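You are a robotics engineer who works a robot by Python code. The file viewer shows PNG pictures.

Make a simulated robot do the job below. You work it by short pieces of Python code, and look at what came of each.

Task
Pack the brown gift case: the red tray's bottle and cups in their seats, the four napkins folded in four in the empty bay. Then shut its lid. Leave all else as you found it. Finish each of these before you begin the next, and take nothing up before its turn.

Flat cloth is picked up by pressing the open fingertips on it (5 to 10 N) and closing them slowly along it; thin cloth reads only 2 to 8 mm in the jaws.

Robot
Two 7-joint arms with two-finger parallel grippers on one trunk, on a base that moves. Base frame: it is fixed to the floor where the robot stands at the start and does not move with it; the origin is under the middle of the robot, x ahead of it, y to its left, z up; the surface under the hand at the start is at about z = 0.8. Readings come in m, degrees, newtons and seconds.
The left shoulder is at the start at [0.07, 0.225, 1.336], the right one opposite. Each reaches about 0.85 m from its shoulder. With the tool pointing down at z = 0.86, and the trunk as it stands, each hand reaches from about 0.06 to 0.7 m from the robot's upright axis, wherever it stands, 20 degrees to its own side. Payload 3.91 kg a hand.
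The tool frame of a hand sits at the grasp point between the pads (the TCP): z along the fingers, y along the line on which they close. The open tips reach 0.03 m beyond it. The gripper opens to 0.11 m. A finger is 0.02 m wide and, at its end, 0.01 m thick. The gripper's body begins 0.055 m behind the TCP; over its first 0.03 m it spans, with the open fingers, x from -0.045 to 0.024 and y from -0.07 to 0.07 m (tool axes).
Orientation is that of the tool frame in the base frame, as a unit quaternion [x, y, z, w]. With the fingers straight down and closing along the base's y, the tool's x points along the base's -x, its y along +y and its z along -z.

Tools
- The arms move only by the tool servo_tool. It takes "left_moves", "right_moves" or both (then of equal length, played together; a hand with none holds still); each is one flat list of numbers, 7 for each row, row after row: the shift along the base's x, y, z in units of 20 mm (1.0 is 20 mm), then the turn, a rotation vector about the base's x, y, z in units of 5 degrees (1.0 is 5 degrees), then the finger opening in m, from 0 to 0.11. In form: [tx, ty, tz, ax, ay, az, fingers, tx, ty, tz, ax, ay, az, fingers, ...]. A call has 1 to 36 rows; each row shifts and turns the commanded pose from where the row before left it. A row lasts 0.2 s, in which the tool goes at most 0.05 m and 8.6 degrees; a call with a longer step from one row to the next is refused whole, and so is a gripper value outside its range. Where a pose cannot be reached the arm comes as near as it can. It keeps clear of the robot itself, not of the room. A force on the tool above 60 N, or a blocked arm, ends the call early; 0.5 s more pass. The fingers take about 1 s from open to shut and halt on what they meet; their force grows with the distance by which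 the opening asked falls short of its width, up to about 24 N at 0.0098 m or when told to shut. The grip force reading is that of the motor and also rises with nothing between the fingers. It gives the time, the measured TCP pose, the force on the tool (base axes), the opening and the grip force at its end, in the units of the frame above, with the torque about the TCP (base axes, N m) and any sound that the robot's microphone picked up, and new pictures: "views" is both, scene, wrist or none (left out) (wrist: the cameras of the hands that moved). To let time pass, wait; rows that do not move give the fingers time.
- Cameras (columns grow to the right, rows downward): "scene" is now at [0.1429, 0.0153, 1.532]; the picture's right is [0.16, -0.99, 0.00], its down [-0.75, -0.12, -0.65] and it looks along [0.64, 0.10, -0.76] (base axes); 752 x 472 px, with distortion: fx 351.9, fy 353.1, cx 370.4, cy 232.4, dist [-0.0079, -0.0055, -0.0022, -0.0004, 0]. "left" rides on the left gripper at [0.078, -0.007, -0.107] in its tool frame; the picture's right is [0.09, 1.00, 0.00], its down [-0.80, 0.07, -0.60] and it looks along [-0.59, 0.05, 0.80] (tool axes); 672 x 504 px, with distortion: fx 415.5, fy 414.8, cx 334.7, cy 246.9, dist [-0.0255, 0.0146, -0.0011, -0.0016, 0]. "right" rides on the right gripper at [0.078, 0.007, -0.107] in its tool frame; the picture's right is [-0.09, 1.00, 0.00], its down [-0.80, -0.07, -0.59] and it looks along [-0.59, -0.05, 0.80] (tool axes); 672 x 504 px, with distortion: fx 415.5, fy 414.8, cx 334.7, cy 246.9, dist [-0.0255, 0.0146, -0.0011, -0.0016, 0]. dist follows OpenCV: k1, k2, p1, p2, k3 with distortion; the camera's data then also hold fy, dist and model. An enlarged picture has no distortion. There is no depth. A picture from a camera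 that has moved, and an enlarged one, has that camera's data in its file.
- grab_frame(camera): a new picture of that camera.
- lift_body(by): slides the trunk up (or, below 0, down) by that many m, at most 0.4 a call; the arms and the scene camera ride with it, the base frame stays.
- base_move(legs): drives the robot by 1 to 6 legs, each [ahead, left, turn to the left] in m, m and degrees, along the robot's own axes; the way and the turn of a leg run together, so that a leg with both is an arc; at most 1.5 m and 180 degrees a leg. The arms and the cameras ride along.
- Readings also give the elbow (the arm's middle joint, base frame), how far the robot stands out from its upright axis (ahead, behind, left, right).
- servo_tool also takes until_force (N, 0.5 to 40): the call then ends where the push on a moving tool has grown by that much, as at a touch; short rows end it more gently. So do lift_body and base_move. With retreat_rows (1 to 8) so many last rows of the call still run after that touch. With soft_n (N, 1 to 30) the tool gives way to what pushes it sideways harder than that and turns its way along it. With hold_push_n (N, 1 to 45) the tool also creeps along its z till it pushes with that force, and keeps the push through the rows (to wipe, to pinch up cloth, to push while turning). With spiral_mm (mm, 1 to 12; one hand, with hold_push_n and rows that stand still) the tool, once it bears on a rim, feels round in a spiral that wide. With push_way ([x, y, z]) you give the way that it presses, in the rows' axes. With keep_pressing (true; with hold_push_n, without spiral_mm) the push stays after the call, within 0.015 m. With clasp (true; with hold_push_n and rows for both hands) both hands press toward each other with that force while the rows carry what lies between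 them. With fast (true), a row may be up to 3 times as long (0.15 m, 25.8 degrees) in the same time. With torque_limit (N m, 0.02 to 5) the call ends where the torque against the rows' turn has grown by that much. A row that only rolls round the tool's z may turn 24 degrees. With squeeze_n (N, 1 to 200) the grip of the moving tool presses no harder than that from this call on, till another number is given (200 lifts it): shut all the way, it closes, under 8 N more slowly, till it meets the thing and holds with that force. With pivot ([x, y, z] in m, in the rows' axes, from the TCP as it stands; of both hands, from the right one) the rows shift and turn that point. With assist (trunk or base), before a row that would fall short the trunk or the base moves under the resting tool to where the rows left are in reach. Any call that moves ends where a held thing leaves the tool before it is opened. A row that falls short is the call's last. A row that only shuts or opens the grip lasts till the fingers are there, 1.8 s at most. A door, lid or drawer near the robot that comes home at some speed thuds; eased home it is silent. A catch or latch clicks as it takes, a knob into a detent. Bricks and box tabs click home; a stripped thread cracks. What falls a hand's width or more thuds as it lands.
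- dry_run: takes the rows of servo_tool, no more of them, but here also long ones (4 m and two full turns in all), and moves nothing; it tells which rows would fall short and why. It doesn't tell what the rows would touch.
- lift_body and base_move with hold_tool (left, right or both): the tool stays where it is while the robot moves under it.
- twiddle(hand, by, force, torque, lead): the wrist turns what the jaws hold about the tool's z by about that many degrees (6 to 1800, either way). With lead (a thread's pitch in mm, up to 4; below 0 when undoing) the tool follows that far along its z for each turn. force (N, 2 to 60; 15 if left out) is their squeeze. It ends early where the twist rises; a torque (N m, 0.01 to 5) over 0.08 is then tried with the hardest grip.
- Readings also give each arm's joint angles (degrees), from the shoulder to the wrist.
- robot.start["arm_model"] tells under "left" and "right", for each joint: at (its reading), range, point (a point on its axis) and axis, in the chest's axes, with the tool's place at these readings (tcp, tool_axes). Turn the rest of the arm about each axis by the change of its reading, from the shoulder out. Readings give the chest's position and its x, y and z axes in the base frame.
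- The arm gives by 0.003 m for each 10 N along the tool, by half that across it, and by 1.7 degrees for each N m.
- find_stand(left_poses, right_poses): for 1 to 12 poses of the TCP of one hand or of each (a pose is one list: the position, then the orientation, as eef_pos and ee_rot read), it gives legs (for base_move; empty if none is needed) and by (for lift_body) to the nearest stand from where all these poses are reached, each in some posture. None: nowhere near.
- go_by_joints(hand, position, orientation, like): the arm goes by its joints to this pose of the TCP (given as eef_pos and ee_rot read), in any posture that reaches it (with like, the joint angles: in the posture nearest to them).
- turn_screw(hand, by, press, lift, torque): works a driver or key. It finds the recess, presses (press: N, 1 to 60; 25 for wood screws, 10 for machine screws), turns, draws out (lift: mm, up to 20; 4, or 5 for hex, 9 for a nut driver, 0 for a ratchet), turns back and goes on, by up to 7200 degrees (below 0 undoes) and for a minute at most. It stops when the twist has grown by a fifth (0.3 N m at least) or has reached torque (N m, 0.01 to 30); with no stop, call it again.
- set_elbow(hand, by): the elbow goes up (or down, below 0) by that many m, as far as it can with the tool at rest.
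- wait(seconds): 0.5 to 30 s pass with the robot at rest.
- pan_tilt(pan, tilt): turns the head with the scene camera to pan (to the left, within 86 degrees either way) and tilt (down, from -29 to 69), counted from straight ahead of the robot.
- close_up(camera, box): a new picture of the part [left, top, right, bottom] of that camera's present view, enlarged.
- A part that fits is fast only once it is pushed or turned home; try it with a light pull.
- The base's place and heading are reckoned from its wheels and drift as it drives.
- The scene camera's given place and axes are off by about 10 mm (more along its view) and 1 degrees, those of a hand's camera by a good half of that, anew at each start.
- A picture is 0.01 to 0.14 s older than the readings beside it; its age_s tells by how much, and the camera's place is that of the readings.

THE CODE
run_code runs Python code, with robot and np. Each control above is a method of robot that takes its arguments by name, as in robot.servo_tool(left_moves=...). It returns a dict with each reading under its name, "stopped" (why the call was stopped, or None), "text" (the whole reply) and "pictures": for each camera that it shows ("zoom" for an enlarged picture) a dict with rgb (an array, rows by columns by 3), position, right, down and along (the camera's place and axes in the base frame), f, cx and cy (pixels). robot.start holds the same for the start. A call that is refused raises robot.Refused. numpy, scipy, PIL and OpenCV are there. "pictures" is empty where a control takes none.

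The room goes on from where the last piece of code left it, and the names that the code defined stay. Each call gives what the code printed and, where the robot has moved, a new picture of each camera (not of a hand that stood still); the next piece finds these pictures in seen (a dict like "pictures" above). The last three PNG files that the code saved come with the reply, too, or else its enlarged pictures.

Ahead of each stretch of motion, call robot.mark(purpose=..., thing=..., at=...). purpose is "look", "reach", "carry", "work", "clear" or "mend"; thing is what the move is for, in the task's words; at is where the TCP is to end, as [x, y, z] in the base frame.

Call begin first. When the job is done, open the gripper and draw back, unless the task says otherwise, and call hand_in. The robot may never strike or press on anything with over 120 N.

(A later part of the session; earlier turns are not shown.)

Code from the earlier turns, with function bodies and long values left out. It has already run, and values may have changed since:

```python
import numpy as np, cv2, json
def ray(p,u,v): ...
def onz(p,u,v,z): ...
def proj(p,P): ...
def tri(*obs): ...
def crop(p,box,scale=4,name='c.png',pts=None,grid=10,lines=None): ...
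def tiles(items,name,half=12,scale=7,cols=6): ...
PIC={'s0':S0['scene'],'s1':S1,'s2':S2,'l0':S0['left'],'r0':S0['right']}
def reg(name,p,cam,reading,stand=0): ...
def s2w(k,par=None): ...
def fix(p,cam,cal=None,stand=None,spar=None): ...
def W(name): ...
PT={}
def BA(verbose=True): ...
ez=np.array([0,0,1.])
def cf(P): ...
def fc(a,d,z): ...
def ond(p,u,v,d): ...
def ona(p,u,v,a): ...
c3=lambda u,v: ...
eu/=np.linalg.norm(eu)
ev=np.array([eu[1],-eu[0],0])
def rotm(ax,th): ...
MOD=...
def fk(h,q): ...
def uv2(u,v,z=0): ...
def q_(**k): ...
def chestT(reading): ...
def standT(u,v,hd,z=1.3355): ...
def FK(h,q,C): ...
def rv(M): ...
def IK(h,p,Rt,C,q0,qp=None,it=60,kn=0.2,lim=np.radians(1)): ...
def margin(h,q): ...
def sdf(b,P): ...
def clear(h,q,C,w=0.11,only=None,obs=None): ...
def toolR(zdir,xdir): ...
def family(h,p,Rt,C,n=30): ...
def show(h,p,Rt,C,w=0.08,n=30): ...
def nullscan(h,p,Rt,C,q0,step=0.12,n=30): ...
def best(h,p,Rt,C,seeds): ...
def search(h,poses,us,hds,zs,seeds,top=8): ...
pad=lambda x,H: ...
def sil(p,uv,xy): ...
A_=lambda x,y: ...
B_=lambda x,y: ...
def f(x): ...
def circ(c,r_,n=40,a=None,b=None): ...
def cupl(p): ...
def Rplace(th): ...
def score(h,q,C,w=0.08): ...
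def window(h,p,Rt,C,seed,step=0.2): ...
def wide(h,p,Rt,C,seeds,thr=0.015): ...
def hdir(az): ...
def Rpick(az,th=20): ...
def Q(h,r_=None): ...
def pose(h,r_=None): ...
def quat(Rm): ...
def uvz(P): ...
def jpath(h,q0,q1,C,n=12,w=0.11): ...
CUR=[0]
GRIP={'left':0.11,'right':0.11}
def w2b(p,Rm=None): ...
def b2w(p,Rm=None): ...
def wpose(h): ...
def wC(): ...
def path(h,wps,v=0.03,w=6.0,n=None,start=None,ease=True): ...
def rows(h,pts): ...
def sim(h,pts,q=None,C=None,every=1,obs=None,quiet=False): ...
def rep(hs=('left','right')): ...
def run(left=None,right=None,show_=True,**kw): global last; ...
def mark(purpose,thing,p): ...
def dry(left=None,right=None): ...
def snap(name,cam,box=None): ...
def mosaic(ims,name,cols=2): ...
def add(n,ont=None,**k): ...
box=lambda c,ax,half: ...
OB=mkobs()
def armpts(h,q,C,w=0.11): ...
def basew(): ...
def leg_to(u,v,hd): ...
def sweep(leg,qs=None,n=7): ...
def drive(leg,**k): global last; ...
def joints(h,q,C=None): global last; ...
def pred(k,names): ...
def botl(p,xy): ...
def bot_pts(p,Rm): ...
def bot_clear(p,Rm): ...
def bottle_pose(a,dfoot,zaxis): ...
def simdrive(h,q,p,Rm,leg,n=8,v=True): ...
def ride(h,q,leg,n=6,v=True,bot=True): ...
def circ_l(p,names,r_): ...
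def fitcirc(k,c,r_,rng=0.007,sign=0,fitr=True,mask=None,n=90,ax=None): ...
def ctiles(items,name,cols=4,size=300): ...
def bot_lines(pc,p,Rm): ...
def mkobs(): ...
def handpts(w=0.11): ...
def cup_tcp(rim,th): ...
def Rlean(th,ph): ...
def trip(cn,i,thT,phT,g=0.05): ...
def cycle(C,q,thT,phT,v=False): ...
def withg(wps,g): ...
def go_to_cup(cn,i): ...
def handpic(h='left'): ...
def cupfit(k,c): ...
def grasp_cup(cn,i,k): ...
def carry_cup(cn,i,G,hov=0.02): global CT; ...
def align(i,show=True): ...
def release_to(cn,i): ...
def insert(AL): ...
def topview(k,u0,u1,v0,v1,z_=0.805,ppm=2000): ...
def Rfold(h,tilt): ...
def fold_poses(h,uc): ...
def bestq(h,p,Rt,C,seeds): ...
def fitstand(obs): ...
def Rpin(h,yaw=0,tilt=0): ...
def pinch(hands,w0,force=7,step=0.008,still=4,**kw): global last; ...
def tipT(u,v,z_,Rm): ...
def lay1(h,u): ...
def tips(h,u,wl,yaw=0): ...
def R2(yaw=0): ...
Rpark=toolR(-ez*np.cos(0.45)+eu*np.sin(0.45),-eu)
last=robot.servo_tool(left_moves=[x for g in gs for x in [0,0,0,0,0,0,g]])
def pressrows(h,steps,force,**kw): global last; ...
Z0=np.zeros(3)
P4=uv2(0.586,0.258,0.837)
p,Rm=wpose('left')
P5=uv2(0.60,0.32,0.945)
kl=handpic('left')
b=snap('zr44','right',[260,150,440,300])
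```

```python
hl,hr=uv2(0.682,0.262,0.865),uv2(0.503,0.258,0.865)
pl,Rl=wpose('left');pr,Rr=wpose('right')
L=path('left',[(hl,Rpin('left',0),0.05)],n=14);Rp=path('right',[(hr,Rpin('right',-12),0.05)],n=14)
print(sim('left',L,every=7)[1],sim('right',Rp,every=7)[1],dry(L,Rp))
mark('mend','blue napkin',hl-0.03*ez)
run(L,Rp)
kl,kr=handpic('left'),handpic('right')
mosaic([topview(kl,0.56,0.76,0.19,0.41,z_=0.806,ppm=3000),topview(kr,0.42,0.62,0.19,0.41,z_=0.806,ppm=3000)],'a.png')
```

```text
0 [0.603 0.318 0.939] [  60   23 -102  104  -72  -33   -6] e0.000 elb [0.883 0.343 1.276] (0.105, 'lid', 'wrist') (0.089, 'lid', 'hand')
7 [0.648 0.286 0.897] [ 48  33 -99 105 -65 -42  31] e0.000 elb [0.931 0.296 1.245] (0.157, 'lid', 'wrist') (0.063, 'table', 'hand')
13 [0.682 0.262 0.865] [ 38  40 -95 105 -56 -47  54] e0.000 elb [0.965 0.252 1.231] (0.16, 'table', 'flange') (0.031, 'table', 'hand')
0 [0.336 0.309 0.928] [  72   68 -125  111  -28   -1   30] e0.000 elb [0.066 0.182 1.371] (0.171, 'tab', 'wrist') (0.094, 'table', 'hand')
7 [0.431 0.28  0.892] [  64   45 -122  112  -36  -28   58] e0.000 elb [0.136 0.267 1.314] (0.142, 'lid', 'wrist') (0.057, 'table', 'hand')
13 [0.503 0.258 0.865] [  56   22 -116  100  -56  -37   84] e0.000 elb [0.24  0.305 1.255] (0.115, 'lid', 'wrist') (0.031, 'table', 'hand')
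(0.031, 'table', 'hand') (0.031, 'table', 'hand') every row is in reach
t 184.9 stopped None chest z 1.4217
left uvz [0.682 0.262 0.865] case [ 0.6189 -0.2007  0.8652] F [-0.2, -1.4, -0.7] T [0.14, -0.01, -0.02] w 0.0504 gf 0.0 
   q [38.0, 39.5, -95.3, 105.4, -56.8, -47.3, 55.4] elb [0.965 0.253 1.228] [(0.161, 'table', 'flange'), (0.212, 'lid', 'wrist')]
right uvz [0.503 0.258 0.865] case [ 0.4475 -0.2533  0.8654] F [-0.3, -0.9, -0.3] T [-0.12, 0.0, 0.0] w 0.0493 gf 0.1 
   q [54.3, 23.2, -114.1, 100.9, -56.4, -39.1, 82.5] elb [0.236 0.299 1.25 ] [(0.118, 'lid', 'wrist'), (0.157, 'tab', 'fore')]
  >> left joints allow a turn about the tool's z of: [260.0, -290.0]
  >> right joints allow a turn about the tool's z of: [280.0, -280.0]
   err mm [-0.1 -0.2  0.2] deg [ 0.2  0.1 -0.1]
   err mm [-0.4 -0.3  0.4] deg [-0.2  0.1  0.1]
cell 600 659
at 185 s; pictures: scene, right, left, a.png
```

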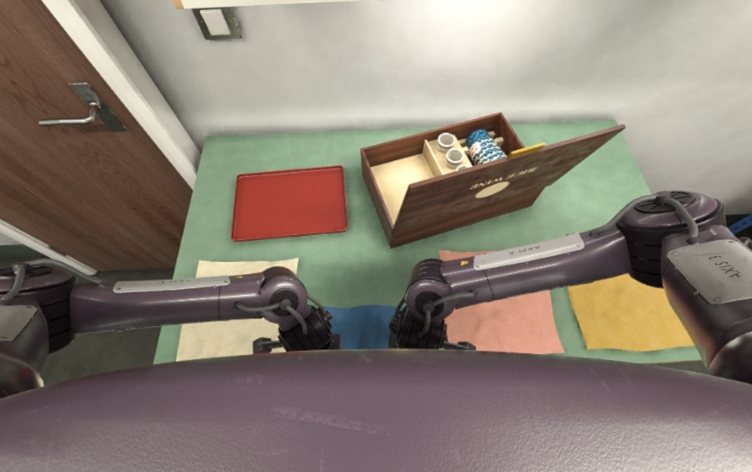

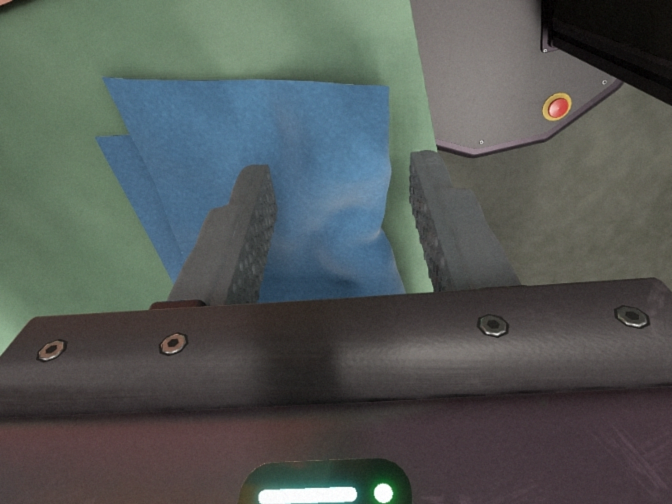

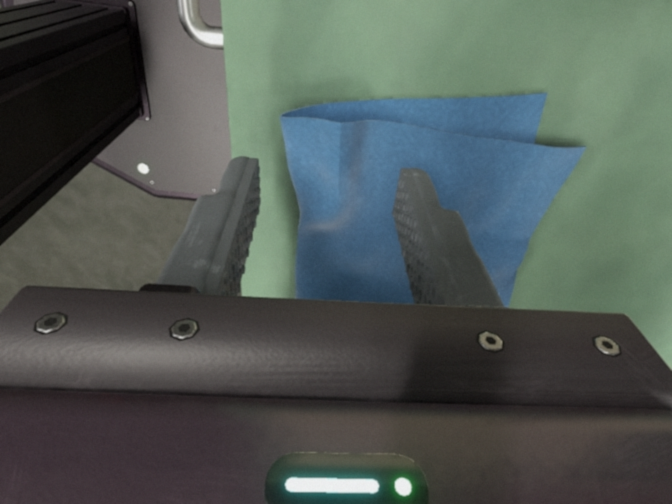

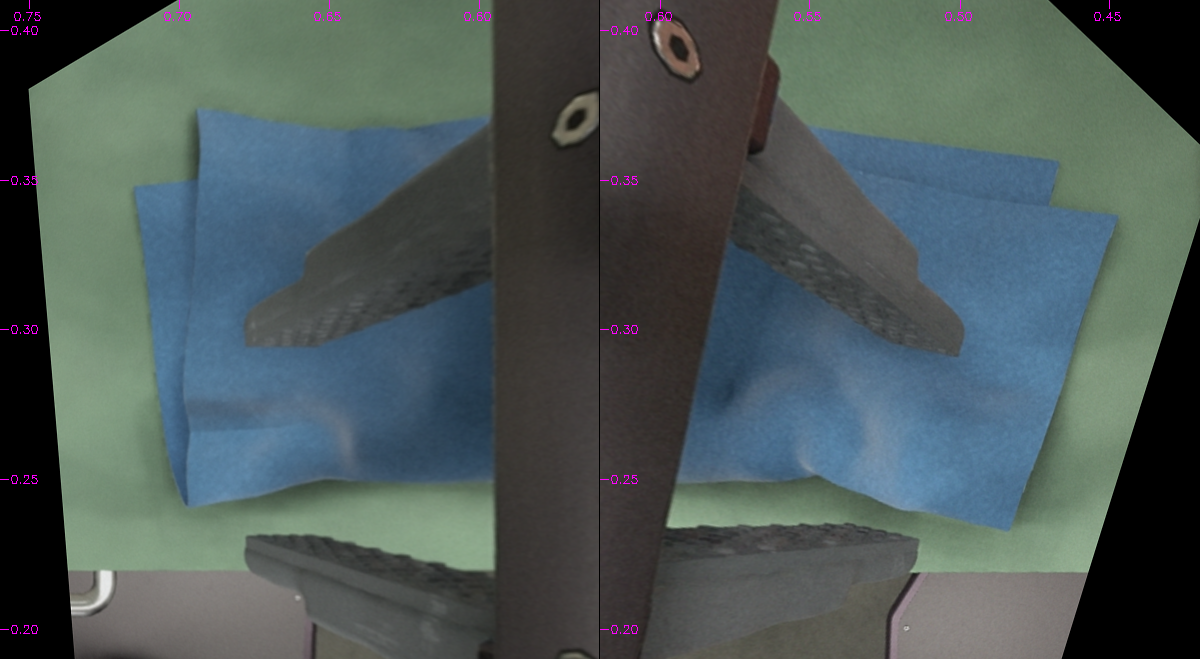

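```python
OFF={'left':np.zeros(3),'right':np.zeros(3)}
def rows(h,pts):
    p,Rm=pose(h);p=p+OFF[h];out=[]
    for pw,Rw,g in pts:
        p2,R2_=w2b(pw,Rw);out+=list((p2-p)/0.02)+list(np.degrees(rv(R2_@Rm.T))/5)+[float(np.clip(g,0,0.11))];p,Rm=p2,R2_
    return [float(x) for x in out]
_run0=run
def run(left=None,right=None,show_=True,**kw):
    r_=_run0(left,right,show_,**kw)
    if left: OFF['left']=np.zeros(3)
    if right: OFF['right']=np.zeros(3)
    return r_
def press(steps,force,show_=True,**kw):
    global last
    a={}
    for h,ss in steps.items():
        rws=[]
        for d,g in ss: rws+=list(s2w(CUR[0])[0].T@np.array(d,float)/0.02)+[0,0,0,g]
        a[h+'_moves']=[float(x) for x in rws];GRIP[h]=ss[-1][1]
    last=robot.servo_tool(**a,hold_push_n=force,**kw)
    for h in steps: OFF[h]=pose(h)[1][:,2]*0.0003*force
    if show_: rep(list(steps))
def shut(hands,dz=0.0006):
    a={}
    for h in hands: p,Rm=wpose(h);a[h]=[(p+dz*ez,Rm,GRIP[h]),(p+dz*ez,Rm,0.0)]
    run(**a)
er=rotm([0,0,1],np.radians(-14))@ev
PL=uv2(0.68,0.251,0.835);PR=uv2(0.505,0.238,0.835)+0.007*er
mark('mend','blue napkin',PL-0.003*ez)
run(path('left',[(PL+0.018*ez,Rpin('left',4),0.04),(PL,Rpin('left',4),0.04)],n=7),path('right',[(PR+0.018*ez,Rpin('right',-14),0.028),(PR,Rpin('right',-14),0.028)],n=7))
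kl,kr=handpic('left'),handpic('right');mosaic([W(kl),W(kr)],'a.png')
```

```text
t 186.8 stopped None chest z 1.4221
left uvz [0.679 0.251 0.835] case [ 0.6194 -0.212   0.8352] F [0.3, 0.1, 0.6] T [-0.05, 0.06, -0.03] w 0.0406 gf 0.0 
   q [35.0, 38.0, -97.1, 100.7, -48.9, -47.9, 53.0] elb [0.96  0.245 1.217] [(0.131, 'table', 'flange'), (0.226, 'lid', 'wrist')]
right uvz [0.503 0.245 0.835] case [ 0.4517 -0.2653  0.835 ] F [0.3, 0.5, 1.1] T [-0.16, 0.14, -0.02] w 0.0283 gf 0.0 
   q [51.3, 22.0, -116.9, 96.3, -49.8, -39.4, 80.0] elb [0.242 0.291 1.237] [(0.13, 'table', 'flange'), (0.138, 'lid', 'wrist')]
  >> left joints allow a turn about the tool's z of: [260.0, -280.0]
  >> right joints allow a turn about the tool's z of: [270.0, -270.0]
   err mm [-0.3 -0.7  0.2] deg [ 0.1  0.1 -0.1]
   err mm [ 0.2 -0.1 -0. ] deg [0.3 0.2 0.1]
cell 672 504
at 187 s; pictures: scene, right, left, a.png
```

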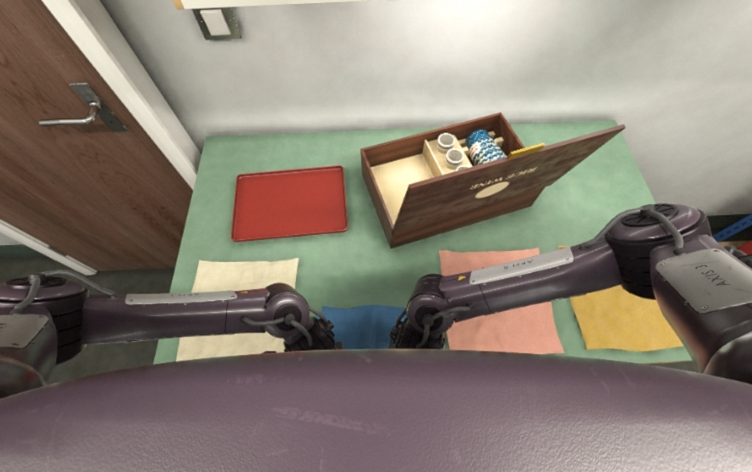

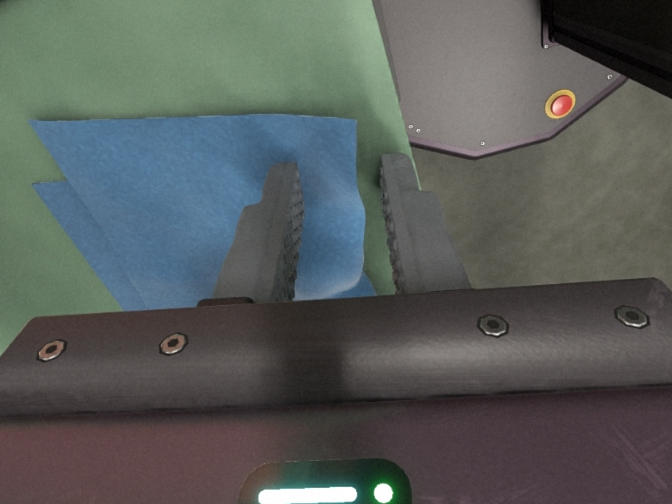

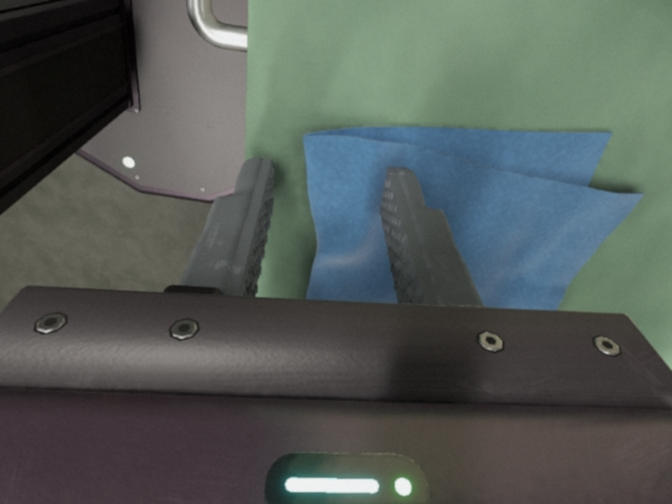

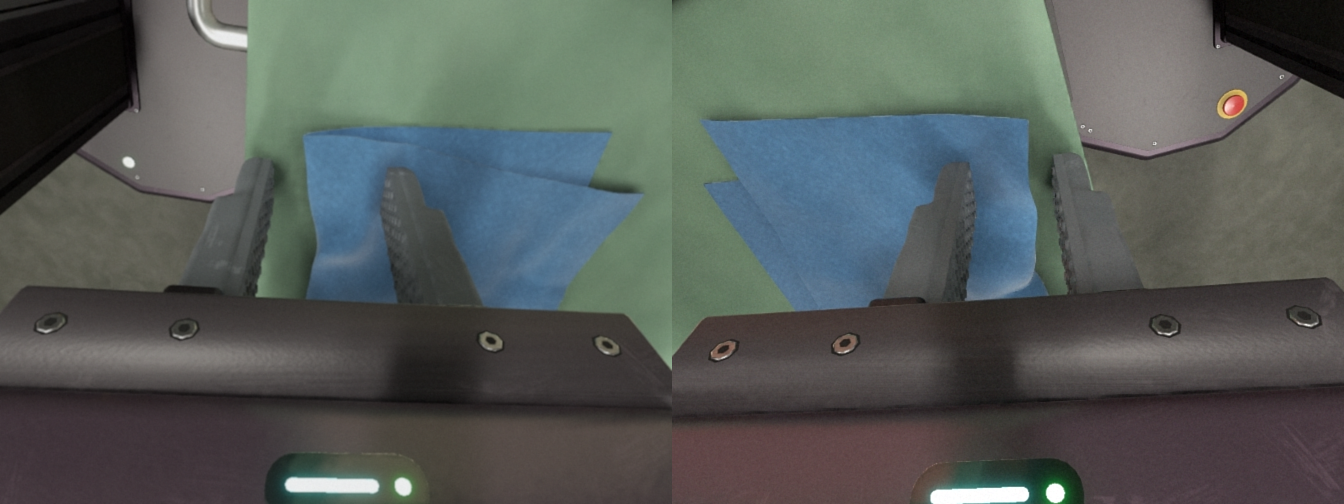

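```python
mark('mend','blue napkin',PL-0.003*ez)
press({'left':[(Z0,0.04)]*4+[(Z0,g) for g in (0.035,0.03,0.025,0.02,0.014,0.014)],
       'right':[(Z0,0.028)]*4+[(0.004*er,g) for g in (0.028,0.024,0.024,0.019,0.014)]+[(Z0,0.014)]},5)
shut(['left','right'])
kl,kr=handpic('left'),handpic('right')
mosaic([topview(kl,0.56,0.76,0.19,0.41,z_=0.805,ppm=3000),topview(kr,0.42,0.62,0.19,0.41,z_=0.805,ppm=3000)],'a.png')
```

```text
t 189.8 stopped None chest z 1.4222
left uvz [0.679 0.249 0.832] case [ 0.6194 -0.2138  0.8322] F [-1.2, 2.4, 7.1] T [-0.02, 0.01, -0.07] w 0.0021 gf 8.5 
   q [34.7, 37.6, -97.1, 99.9, -48.6, -47.8, 52.8] elb [0.957 0.244 1.216] [(0.128, 'table', 'flange'), (0.227, 'lid', 'wrist')]
right uvz [0.499 0.263 0.832] case [ 0.4426 -0.2493  0.8317] F [-1.4, 0.3, 4.8] T [-0.04, 0.16, 0.07] w 0.0136 gf 0.1 
   q [52.1, 22.3, -116.2, 94.2, -49.3, -37.3, 77.6] elb [0.241 0.294 1.241] [(0.125, 'lid', 'wrist'), (0.127, 'table', 'flange')]
  >> left joints allow a turn about the tool's z of: [260.0, -280.0]
  >> right joints allow a turn about the tool's z of: [270.0, -270.0]
t 191.3 stopped None chest z 1.4221
left uvz [0.68  0.251 0.832] case [ 0.6199 -0.2121  0.8324] F [-0.6, 0.1, 0.8] T [0.02, -0.09, -0.05] w 0.0021 gf 23.7 
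   q [34.7, 37.9, -97.3, 100.3, -48.0, -48.2, 52.5] elb [0.959 0.244 1.216] [(0.128, 'table', 'flange'), (0.228, 'lid', 'wrist')]
right uvz [0.499 0.264 0.833] case [ 0.4422 -0.2481  0.8328] F [1.5, -0.1, 1.5] T [-0.11, 0.1, -0.02] w 0.0021 gf 23.9 
   q [52.2, 22.4, -116.0, 94.3, -49.8, -37.3, 77.8] elb [0.24  0.294 1.241] [(0.123, 'lid', 'wrist'), (0.128, 'table', 'flange')]
  >> left joints allow a turn about the tool's z of: [260.0, -280.0]
  >> right joints allow a turn about the tool's z of: [270.0, -270.0]
   err mm [ 1.7  0.3 -0.4] deg [-0.1 -0.2 -0. ]
   err mm [ 1.2 -0.6  0.5] deg [ 0.1  0.2 -0.1]
cell 600 659
at 191 s; pictures: scene, right, left, a.png
```

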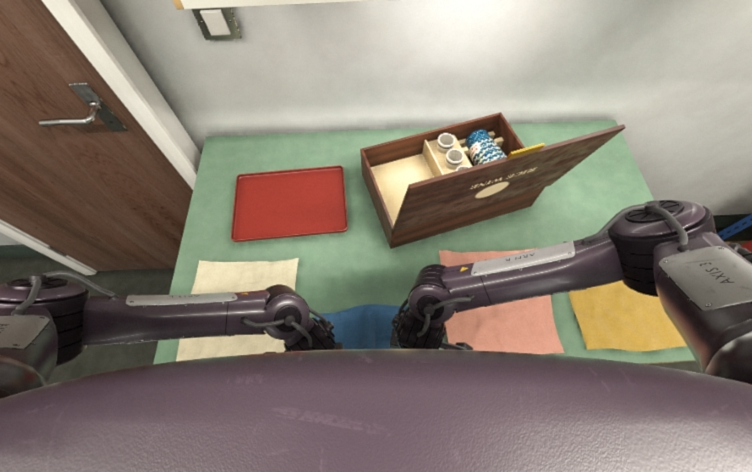

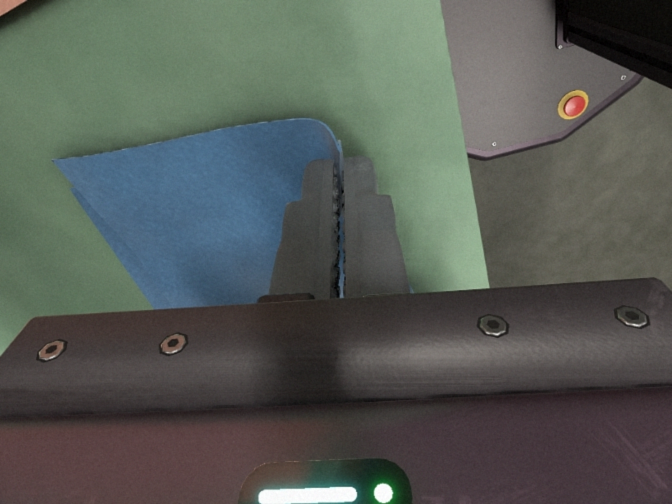

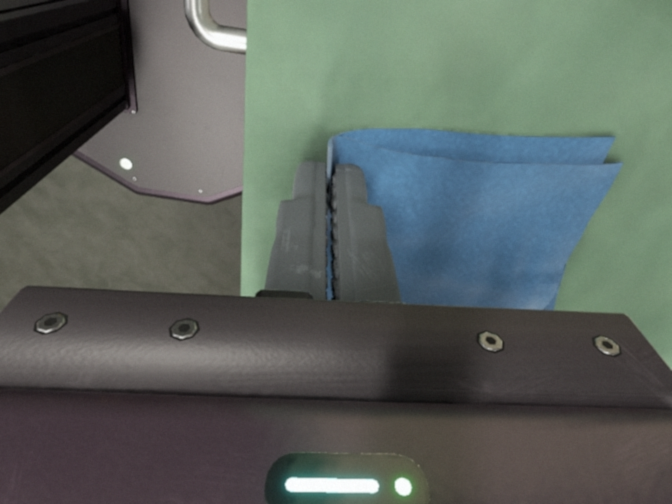

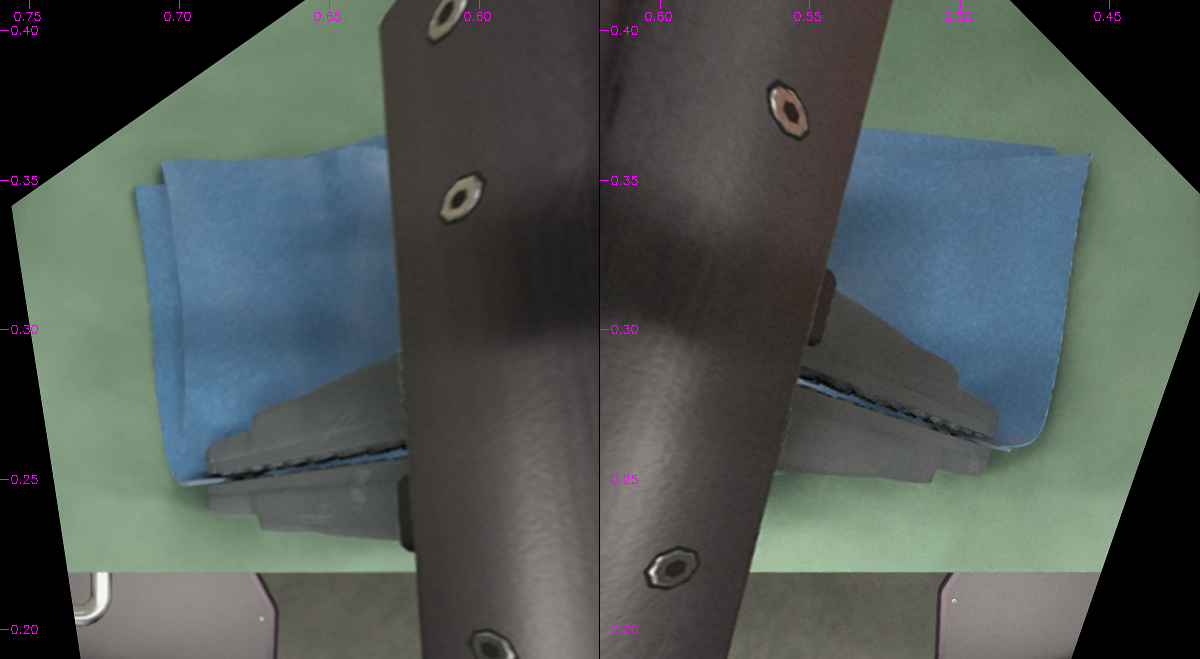

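```python
def hang_and_lay(uL,uR,v0,first=None):
    pl,Rl=wpose('left');pr,Rr=wpose('right')
    up=[(v0,0.87,10),(0.5*(v0+0.42),0.925,20),(0.44,0.925,25)]
    def mk(h,u,p):
        w=tips(h,u,up);w[0]=(w[0][0]+0.4*((p-w[0][0])@eu)*eu,w[0][1],0);return path(h,w,n=15)
    L,Rp=mk('left',uL,pl),mk('right',uR,pr)
    w1,w2=sim('left',L[2:],quiet=True)[1],sim('right',Rp[2:],quiet=True)[1];d=dry(L,Rp);print(w1,w2,d)
    assert min(w1[0],w2[0])>0.01 and d.startswith('every')
    run(L,Rp,show_=False)
    dn=[(0.415,0.898,25),(0.365,0.876,25),(0.317,0.850,25),(0.275,0.819,25)]
    L=path('left',tips('left',uL,dn),n=17);Rp=path('right',tips('right',uR,dn),n=17);d=dry(L,Rp);print(d)
    assert d.startswith('every')
    run(L,Rp)
mark('mend','blue napkin',uv2(0.686,0.262,0.846))
hang_and_lay(0.688,0.485,0.29)
c=snap('zs45','scene',[280,250,460,365])
```

```text
(0.035, 'table', 'hand') (0.031, 'lid', 'hand') every row is in reach
every row is in reach
t 198.9 stopped None chest z 1.4222
left uvz [0.688 0.262 0.846] case [ 0.625  -0.1985  0.8465] F [-1.5, -2.2, -1.7] T [0.25, -0.36, 0.09] w 0.0021 gf 23.7 
   q [50.9, 33.4, -135.4, 107.5, 5.5, -66.9, 33.5] elb [0.942 0.294 1.248] [(0.13, 'table', 'flange'), (0.274, 'shelf', 'upper')]
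right uvz [0.486 0.261 0.847] case [ 0.4304 -0.2543  0.8467] F [0.8, -1.4, -1.1] T [0.02, 0.08, 0.01] w 0.0021 gf 24.1 
   q [57.8, 18.1, -137.4, 103.8, -23.2, -65.8, 64.5] elb [0.256 0.312 1.256] [(0.13, 'table', 'flange'), (0.17, 'tab', 'upper')]
  >> left joints allow a turn about the tool's z of: [250.0, -270.0]
  >> right joints allow a turn about the tool's z of: [270.0, -260.0]
   err mm [0.2 0.2 0.3] deg [-0.   0.2 -0.1]
   err mm [-0.5  1.1  0.5] deg [-0.2  0.1  0. ]
at 199 s; pictures: scene, right, left, 289_zoom.png
```

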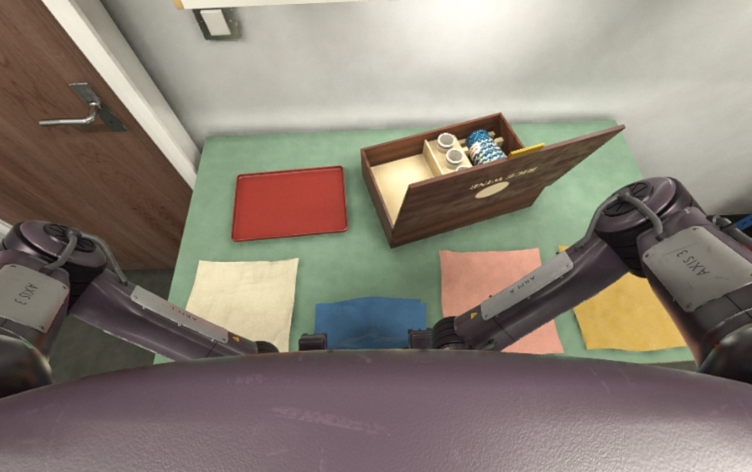

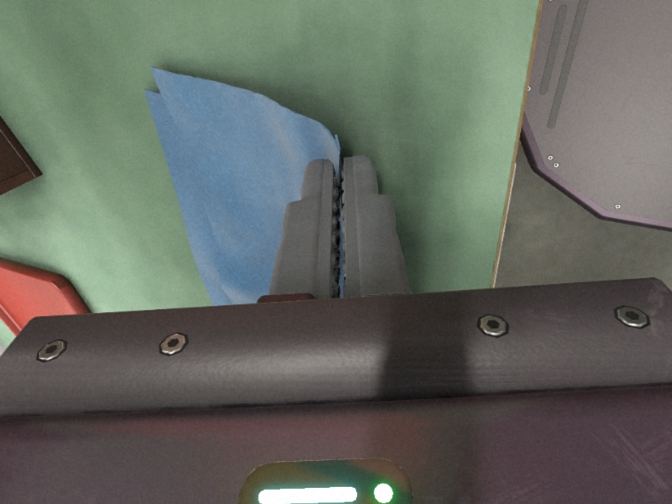

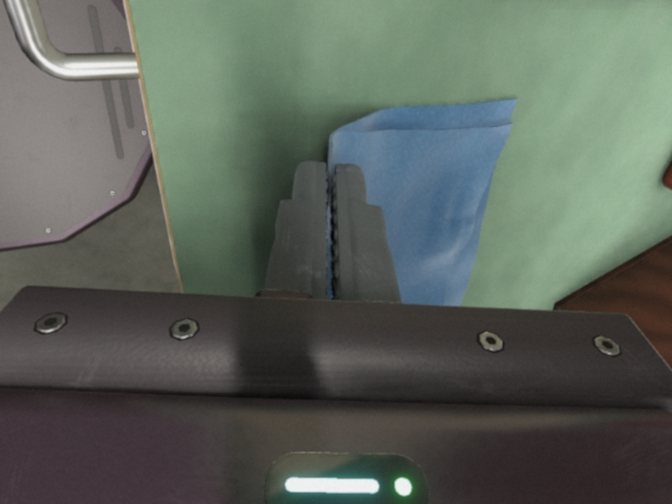

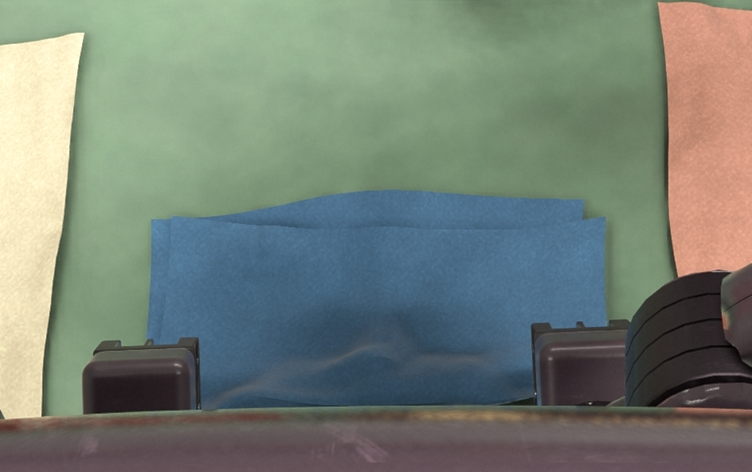

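```python
print(OB.keys() if hasattr(OB,'keys') else OB)
print({k:uvz(v) for k,v in PT.items()})
```

```text
dict_keys(['lid', 'tab', 'shelf', 'wall', 'table', 'wr', 'wl', 'wn', 'wf'])
{'blue_fr': array([0.455, 0.5  , 0.805]), 'blue_fl': array([0.704, 0.505, 0.803]), 'blue_nl': array([0.709, 0.254, 0.804]), 'pink_fl': array([0.404, 0.505, 0.806]), 'pink_fr': array([0.155, 0.501, 0.806]), 'yel_fl': array([0.104, 0.505, 0.804]), 'yel_fr': array([-0.144,  0.501,  0.809]), 'cream_fr': array([0.754, 0.501, 0.806]), 'cream_nl': array([1.008, 0.253, 0.806]), 'cream_nr': array([0.76 , 0.248, 0.807]), 'case_nr': array([0.141, 0.625, 0.802]), 'case_nl': array([0.524, 0.517, 0.803]), 'tab_fr': array([-0.194,  0.92 ,  0.802]), 'lid_rt': array([0.124, 0.567, 1.149]), 'lid_rb': array([0.143, 0.621, 0.897]), 'lid_lt': array([0.508, 0.461, 1.146]), 'lid_lb': array([0.522, 0.51 , 0.905]), 'oval': array([0.323, 0.538, 1.014]), 'shelf': array([-0.2  ,  0.607,  1.349]), 'case_frb': array([0.21 , 0.863, 0.802]), 'case_frt': array([0.207, 0.859, 0.91 ]), 'case_flt': array([0.589, 0.75 , 0.91 ]), 'cupA': array([0.768, 0.62 , 0.851]), 'cupB': array([0.689, 0.625, 0.851]), 'cupC': array([0.694, 0.715, 0.852]), 'crad_n': array([0.217, 0.795, 0.859]), 'crad_f': array([0.219, 0.803, 0.864]), 'cupD': array([0.774, 0.71 , 0.851]), 'bot_top': array([0.87 , 0.659, 1.002]), 'seat4': array([0.365, 0.777, 0.875]), 'blk_fr': array([0.333, 0.818, 0.875]), 'blk_fl': array([0.41 , 0.787, 0.882]), 'notch_r': array([0.221, 0.795, 0.82 ]), 'notch_l': array([0.293, 0.774, 0.821]), 'ch_r': array([0.221, 0.796, 0.856]), 'ch_l': array([0.293, 0.776, 0.854]), 'seat2': array([0.335, 0.669, 0.875]), 'seat3': array([0.35 , 0.723, 0.875]), 'div_l': array([0.418, 0.795, 0.884]), 'bay_fr': array([0.419, 0.796, 0.828]), 'crad_rn':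 array([0.198, 0.802, 0.865]), 'crad_rf': array([0.202, 0.814, 0.865])}
at 199 s; pictures: none, as the robot has not moved
```

```python
from PIL import Image
snap('s200','scene');kl=handpic('left');kr=handpic('right')
Image.fromarray(PIC['s200']['rgb']).resize((1504,944),Image.LANCZOS).save('/tmp/a.png')
Image.fromarray(np.hstack([PIC[kl]['rgb'],PIC[kr]['rgb']])).save('/tmp/b.png')
Image.fromarray(topview('s200',-0.2,1.05,0.2,0.8,ppm=1100)).save('/tmp/c.png')
print(kl,kr)
```

```text
l49 r50
at 199 s; pictures: a.png, b.png, c.png
```

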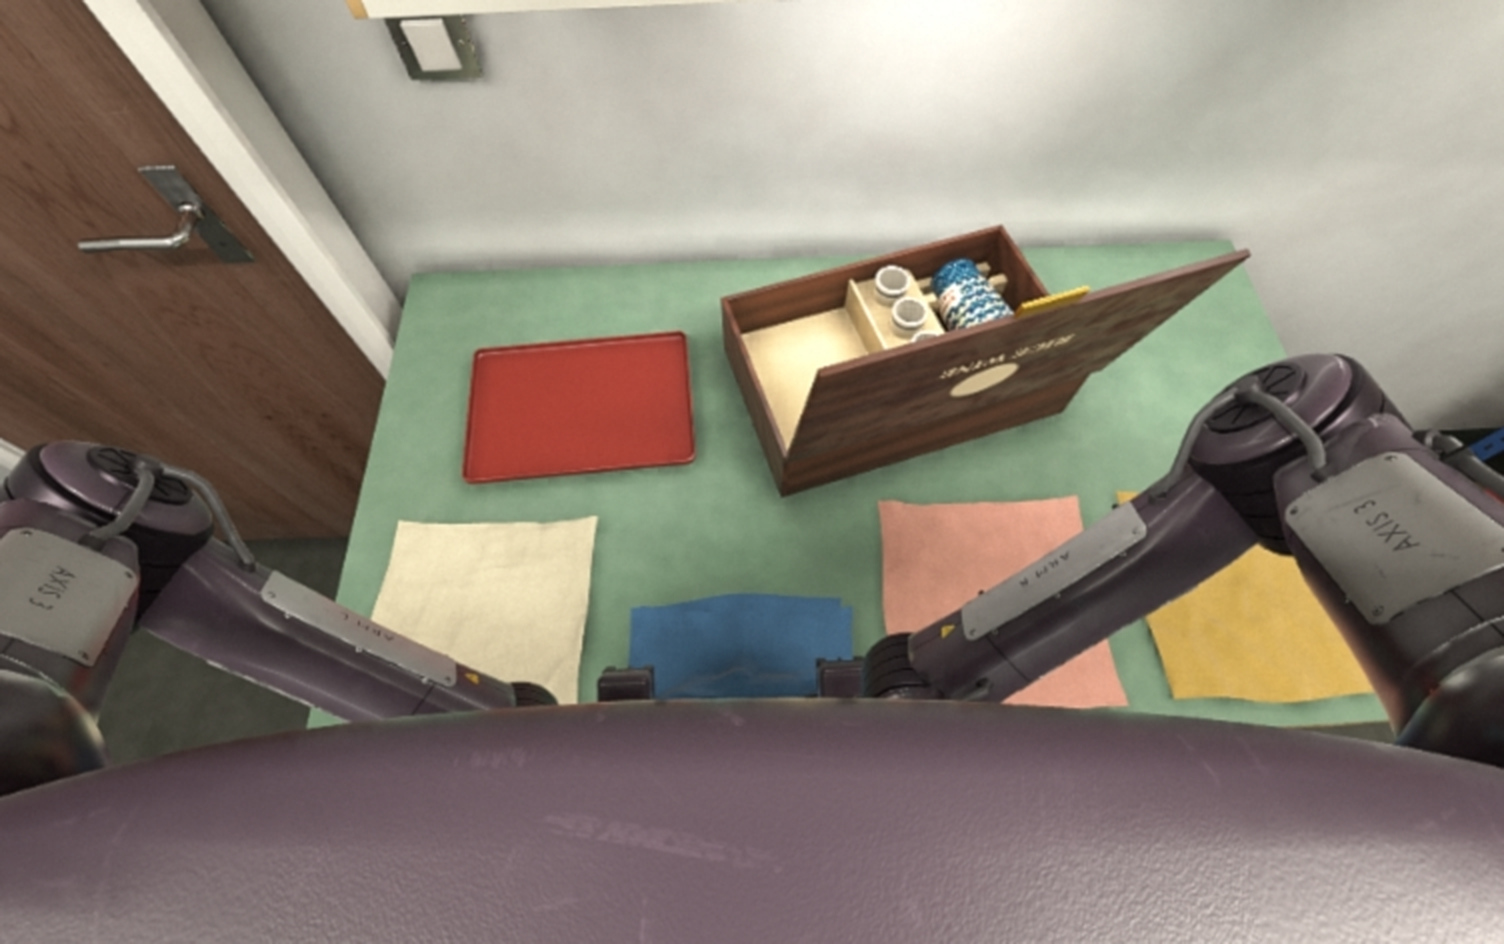

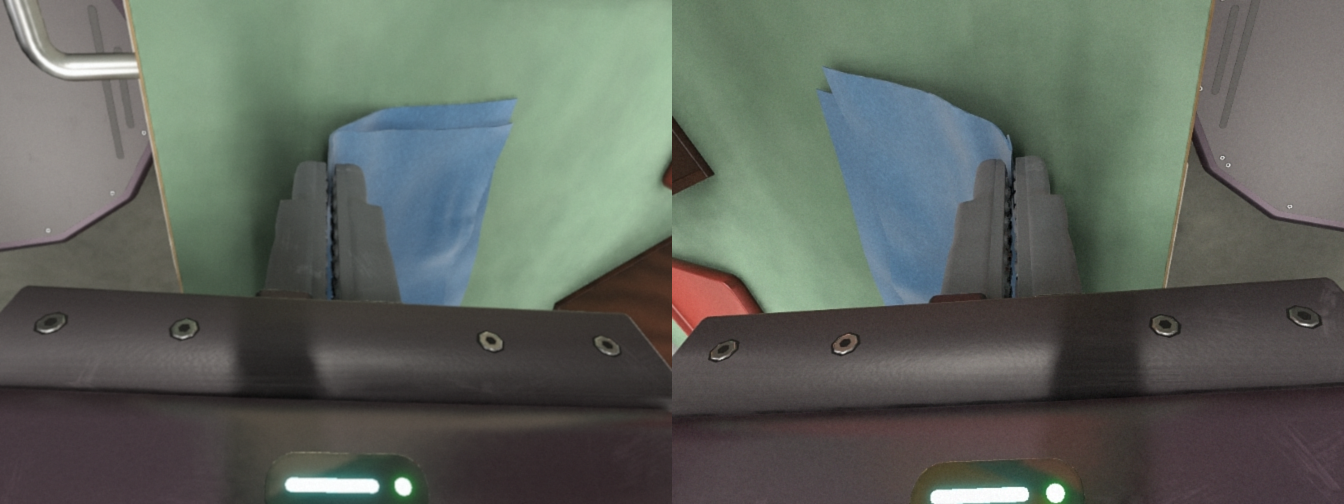

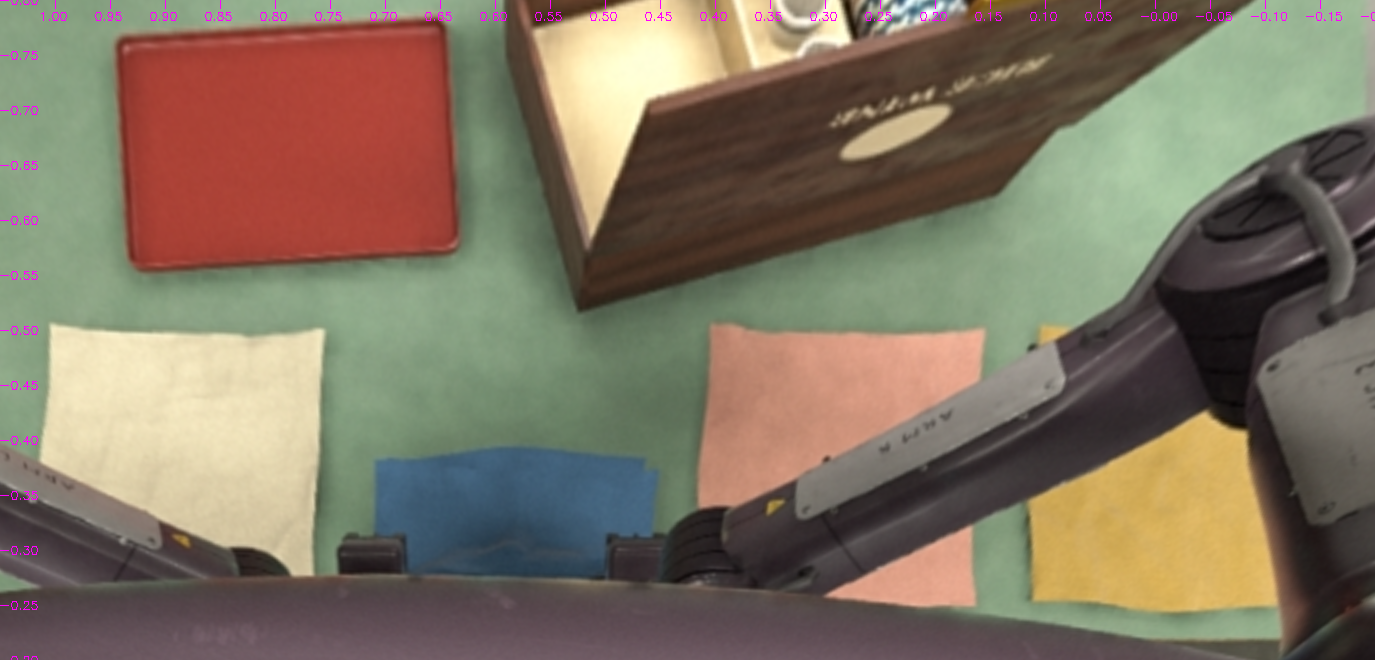

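```python
def R2l(lean=0,yaw=0):
    # lean>0: the hand's body leans to the left (+u), fingers point to the right
    t=np.radians(lean);return rotm([0,0,1],np.radians(yaw))@toolR(-ez*np.cos(t)-eu*np.sin(t),ev)
print(Rpark.round(2), uvz(Rpark.T))
pl,Rl=wpose('left');pr,Rr=wpose('right')
L=[(pl,Rl,0.026)]+path('left',[(pl-0.02*ev+0.035*ez,Rl,0.026),(uv2(0.70,0.29,0.91),R2l(0,45)@np.eye(3),0.035),(uv2(0.70,0.32,0.895),R2l(0),0.04)],start=(pl,Rl,0.026),w=7)
Rr_=[(pr,Rr,0.026)]+path('right',[(pr-0.02*ev+0.035*ez,Rr,0.026),(uv2(0.37,0.27,0.93),Rpin('right',30,15),0.04),(uv2(0.24,0.30,0.95),Rpark,0.04)],start=(pr,Rr,0.026),n=len(L)-1)
print(len(L),len(Rr_))
qL,w=sim('left',L,every=4);qR,w=sim('right',Rr_,every=4)
print(dry(L,Rr_))
# flip
fl=[(tipT(u,0.32,z,R2l(l)),R2l(l),0) for u,z,l in [(0.70,0.805,0),(0.685,0.85,0),(0.64,0.895,-5),(0.585,0.905,-15),(0.52,0.87,-28),(0.47,0.82,-35)]]
pp=path('left',fl,start=L[-1]);sim('left',pp,q=qL,every=3)
```

```text
[[-0.34 -0.92  0.17]
 [-0.83  0.38  0.4 ]
 [-0.43 -0.   -0.9 ]] [[-0.9   -0.    -0.435]
 [ 0.    -1.    -0.   ]
 [ 0.435  0.    -0.9  ]]
19 19
0 [0.688 0.262 0.846] [  51   34 -134  107    4  -66   33] e0.000 elb [0.944 0.292 1.249] (0.129, 'table', 'flange') (0.007, 'table', 'hand')
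4 [0.69  0.247 0.893] [  51   43 -127  118   -9  -66   27] e0.000 elb [0.982 0.276 1.27 ] (0.18, 'table', 'flange') (0.054, 'table', 'hand')
8 [0.697 0.275 0.908] [  51   46 -107  116  -50  -49   26] e0.000 elb [0.99  0.273 1.277] (0.201, 'table', 'flange') (0.071, 'table', 'hand')
12 [0.701 0.299 0.909] [  57   41 -107  111  -60  -36    9] e0.000 elb [0.972 0.299 1.288] (0.198, 'lid', 'wrist') (0.075, 'table', 'hand')
16 [0.701 0.316 0.9  ] [  61   39 -111  107  -56  -33  -18] e0.000 elb [0.962 0.313 1.297] (0.19, 'lid', 'wrist') (0.066, 'table', 'hand')
18 [0.7   0.32  0.895] [  62   38 -113  106  -55  -32  -25] e0.000 elb [0.957 0.317 1.299] (0.187, 'lid', 'wrist') (0.061, 'table', 'hand')
0 [0.486 0.261 0.847] [  58   18 -137  103  -24  -65   64] e0.000 elb [0.255 0.31  1.256] (0.129, 'table', 'flange') (0.007, 'table', 'hand')
4 [0.473 0.24  0.898] [  64   24 -138  117  -29  -67   62] e0.000 elb [0.229 0.318 1.287] (0.184, 'tab', 'upper') (0.059, 'table', 'hand')
8 [0.389 0.265 0.926] [  78   49 -146  125  -12  -46   16] e0.000 elb [0.118 0.264 1.363] (0.215, 'table', 'flange') (0.086, 'table', 'hand')
12 [0.321 0.282 0.941] [  87   69 -146  122  -22  -21   12] e0.000 elb [0.065 0.182 1.4  ] (0.209, 'tab', 'wrist') (0.102, 'table', 'hand')
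16 [0.258 0.296 0.949] [  93   79 -145  112  -31    4   17] e0.000 elb [0.051 0.134 1.41 ] (0.203, 'lid', 'wrist') (0.114, 'table', 'hand')
18 [0.24 0.3  0.95] [  94   80 -145  107  -32   12   19] e0.000 elb [0.051 0.131 1.41 ] (0.202, 'lid', 'wrist') (0.116, 'table', 'hand')
every row is in reach
0 [0.7   0.32  0.873] [  60   37 -114  102  -52  -32  -28] e0.000 elb [0.951 0.316 1.289] (0.168, 'table', 'flange') (0.039, 'table', 'hand')
3 [0.691 0.32  0.864] [  58   34 -114   99  -51  -32  -28] e0.000 elb [0.942 0.317 1.281] (0.159, 'table', 'flange') (0.03, 'table', 'hand')
6 [0.631 0.32  0.927] [  62   21 -107  101  -75  -31   -6] e0.000 elb [0.874 0.351 1.284] (0.099, 'lid', 'wrist') (0.092, 'table', 'hand')
9 [0.547 0.32  0.925] [  68  -12 -118   75  -83  -14    6] e0.000 elb [0.705 0.357 1.305] (0.084, 'lid', 'fore') (0.045, 'lid', 'hand')
12 [0.476 0.32  0.871] [  23  -22  -57   39  -48 -101  -71] e0.000 elb [0.663 0.206 1.176] (0.098, 'lid', 'wrist') (0.038, 'table', 'hand')
14 [0.453 0.32  0.845] [  19  -22  -71   40    6  -98 -115] e0.020 elb [0.662 0.186 1.169] (0.126, 'table', 'flange') (0.021, 'table', 'hand')
at 199 s; pictures: scene
```

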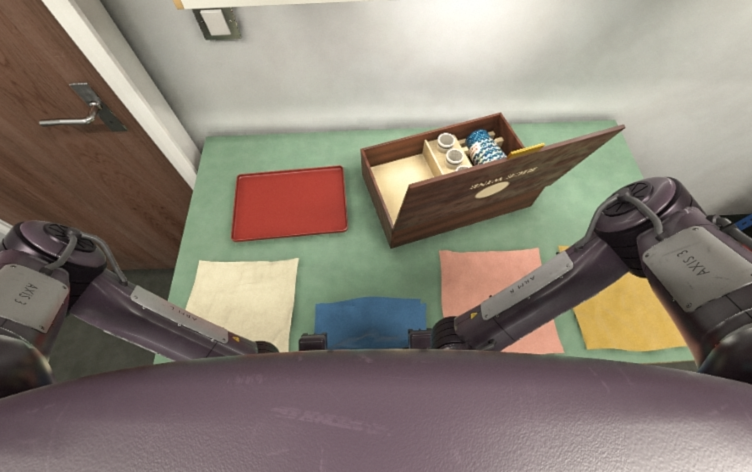

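```python
Rr_=[(pr,Rr,0.026)]+path('right',[(pr-0.02*ev+0.035*ez,Rr,0.026),(uv2(0.58,0.28,0.91),R2l(-8,-45),0.035),(uv2(0.70,0.32,0.895),R2l(0),0.04)],start=(pr,Rr,0.026),w=7)
qR,w=sim('right',Rr_,every=3)
fl=[(tipT(u,0.32,z,R2l(l)),R2l(l),0) for u,z,l in [(0.70,0.805,0),(0.685,0.85,-10),(0.64,0.895,-20),(0.585,0.905,-30),(0.52,0.87,-40),(0.47,0.82,-45)]]
pp=path('right',fl,start=Rr_[-1]);sim('right',pp,q=qR,every=2)
print(np.degrees(MOD['right']['rng']).round())
print(dry(None,Rr_))
```

```text
0 [0.486 0.261 0.847] [  58   18 -137  103  -24  -65   64] e0.000 elb [0.255 0.31  1.256] (0.129, 'table', 'flange') (0.007, 'table', 'hand')
3 [0.492 0.241 0.888] [  58   23 -131  113  -33  -69   63] e0.000 elb [0.234 0.305 1.261] (0.174, 'table', 'flange') (0.048, 'table', 'hand')
6 [0.528 0.255 0.904] [  61   20 -124  112  -46  -55   53] e0.000 elb [0.25  0.319 1.273] (0.159, 'lid', 'fore') (0.065, 'table', 'hand')
9 [0.574 0.278 0.91 ] [  65   12 -120  104  -54  -38   41] e0.000 elb [0.292 0.341 1.288] (0.117, 'lid', 'fore') (0.073, 'table', 'hand')
12 [0.622 0.295 0.908] [  67    0 -119   92  -57  -27   25] e0.000 elb [0.352 0.351 1.298] (0.102, 'lid', 'fore') (0.072, 'table', 'hand')
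15 [0.677 0.313 0.9  ] [  68  -14 -121   76  -59  -16    7] e0.000 elb [0.423 0.343 1.304] (0.111, 'lid', 'fore') (0.066, 'table', 'hand')
17 [0.7   0.32  0.895] [  67  -20 -123   67  -59  -10   -2] e0.000 elb [0.454 0.332 1.305] (0.122, 'lid', 'fore') (0.061, 'table', 'hand')
0 [0.7   0.32  0.874] [  64  -21 -125   63  -57  -10   -4] e0.000 elb [0.46  0.324 1.294] (0.119, 'lid', 'fore') (0.04, 'table', 'hand')
2 [0.7   0.32  0.836] [  58  -22 -127   54  -53  -11  -10] e0.000 elb [0.464 0.306 1.267] (0.114, 'lid', 'fore') (0.001, 'table', 'hand')
4 [0.673 0.32  0.889] [  68   -5 -122   82  -45  -17   -8] e0.000 elb [0.376 0.35  1.299] (0.084, 'lid', 'fore') (0.055, 'table', 'hand')
6 [0.627 0.32  0.924] [  73   11 -124   99  -34  -18  -14] e0.000 elb [0.291 0.356 1.324] (0.073, 'lid', 'wrist') (0.073, 'lid', 'hand')
8 [0.569 0.32  0.931] [  74   28 -129  107  -18  -13  -29] e0.000 elb [0.209 0.331 1.336] (0.094, 'lid', 'wrist') (0.045, 'lid', 'hand')
10 [0.517 0.32  0.905] [  71   37 -135  103   -6   -3  -41] e0.000 elb [0.166 0.299 1.329] (0.129, 'lid', 'wrist') (0.068, 'lid', 'hand')
12 [0.472 0.32  0.868] [  65   41 -137   94    3    9  -47] e0.000 elb [0.152 0.278 1.311] (0.126, 'table', 'flange') (0.037, 'table', 'hand')
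14 [0.449 0.32  0.841] [  61   41 -137   86    7   16  -49] e0.000 elb [0.154 0.269 1.294] (0.095, 'table', 'flange') (0.011, 'table', 'hand')
[[ -66.  170.]
 [ -23.  147.]
 [-147.  147.]
 [   2.  144.]
 [ -84.   84.]
 [-115.  115.]
 [-172.  172.]]
every row is in reach
at 199 s; pictures: scene
```

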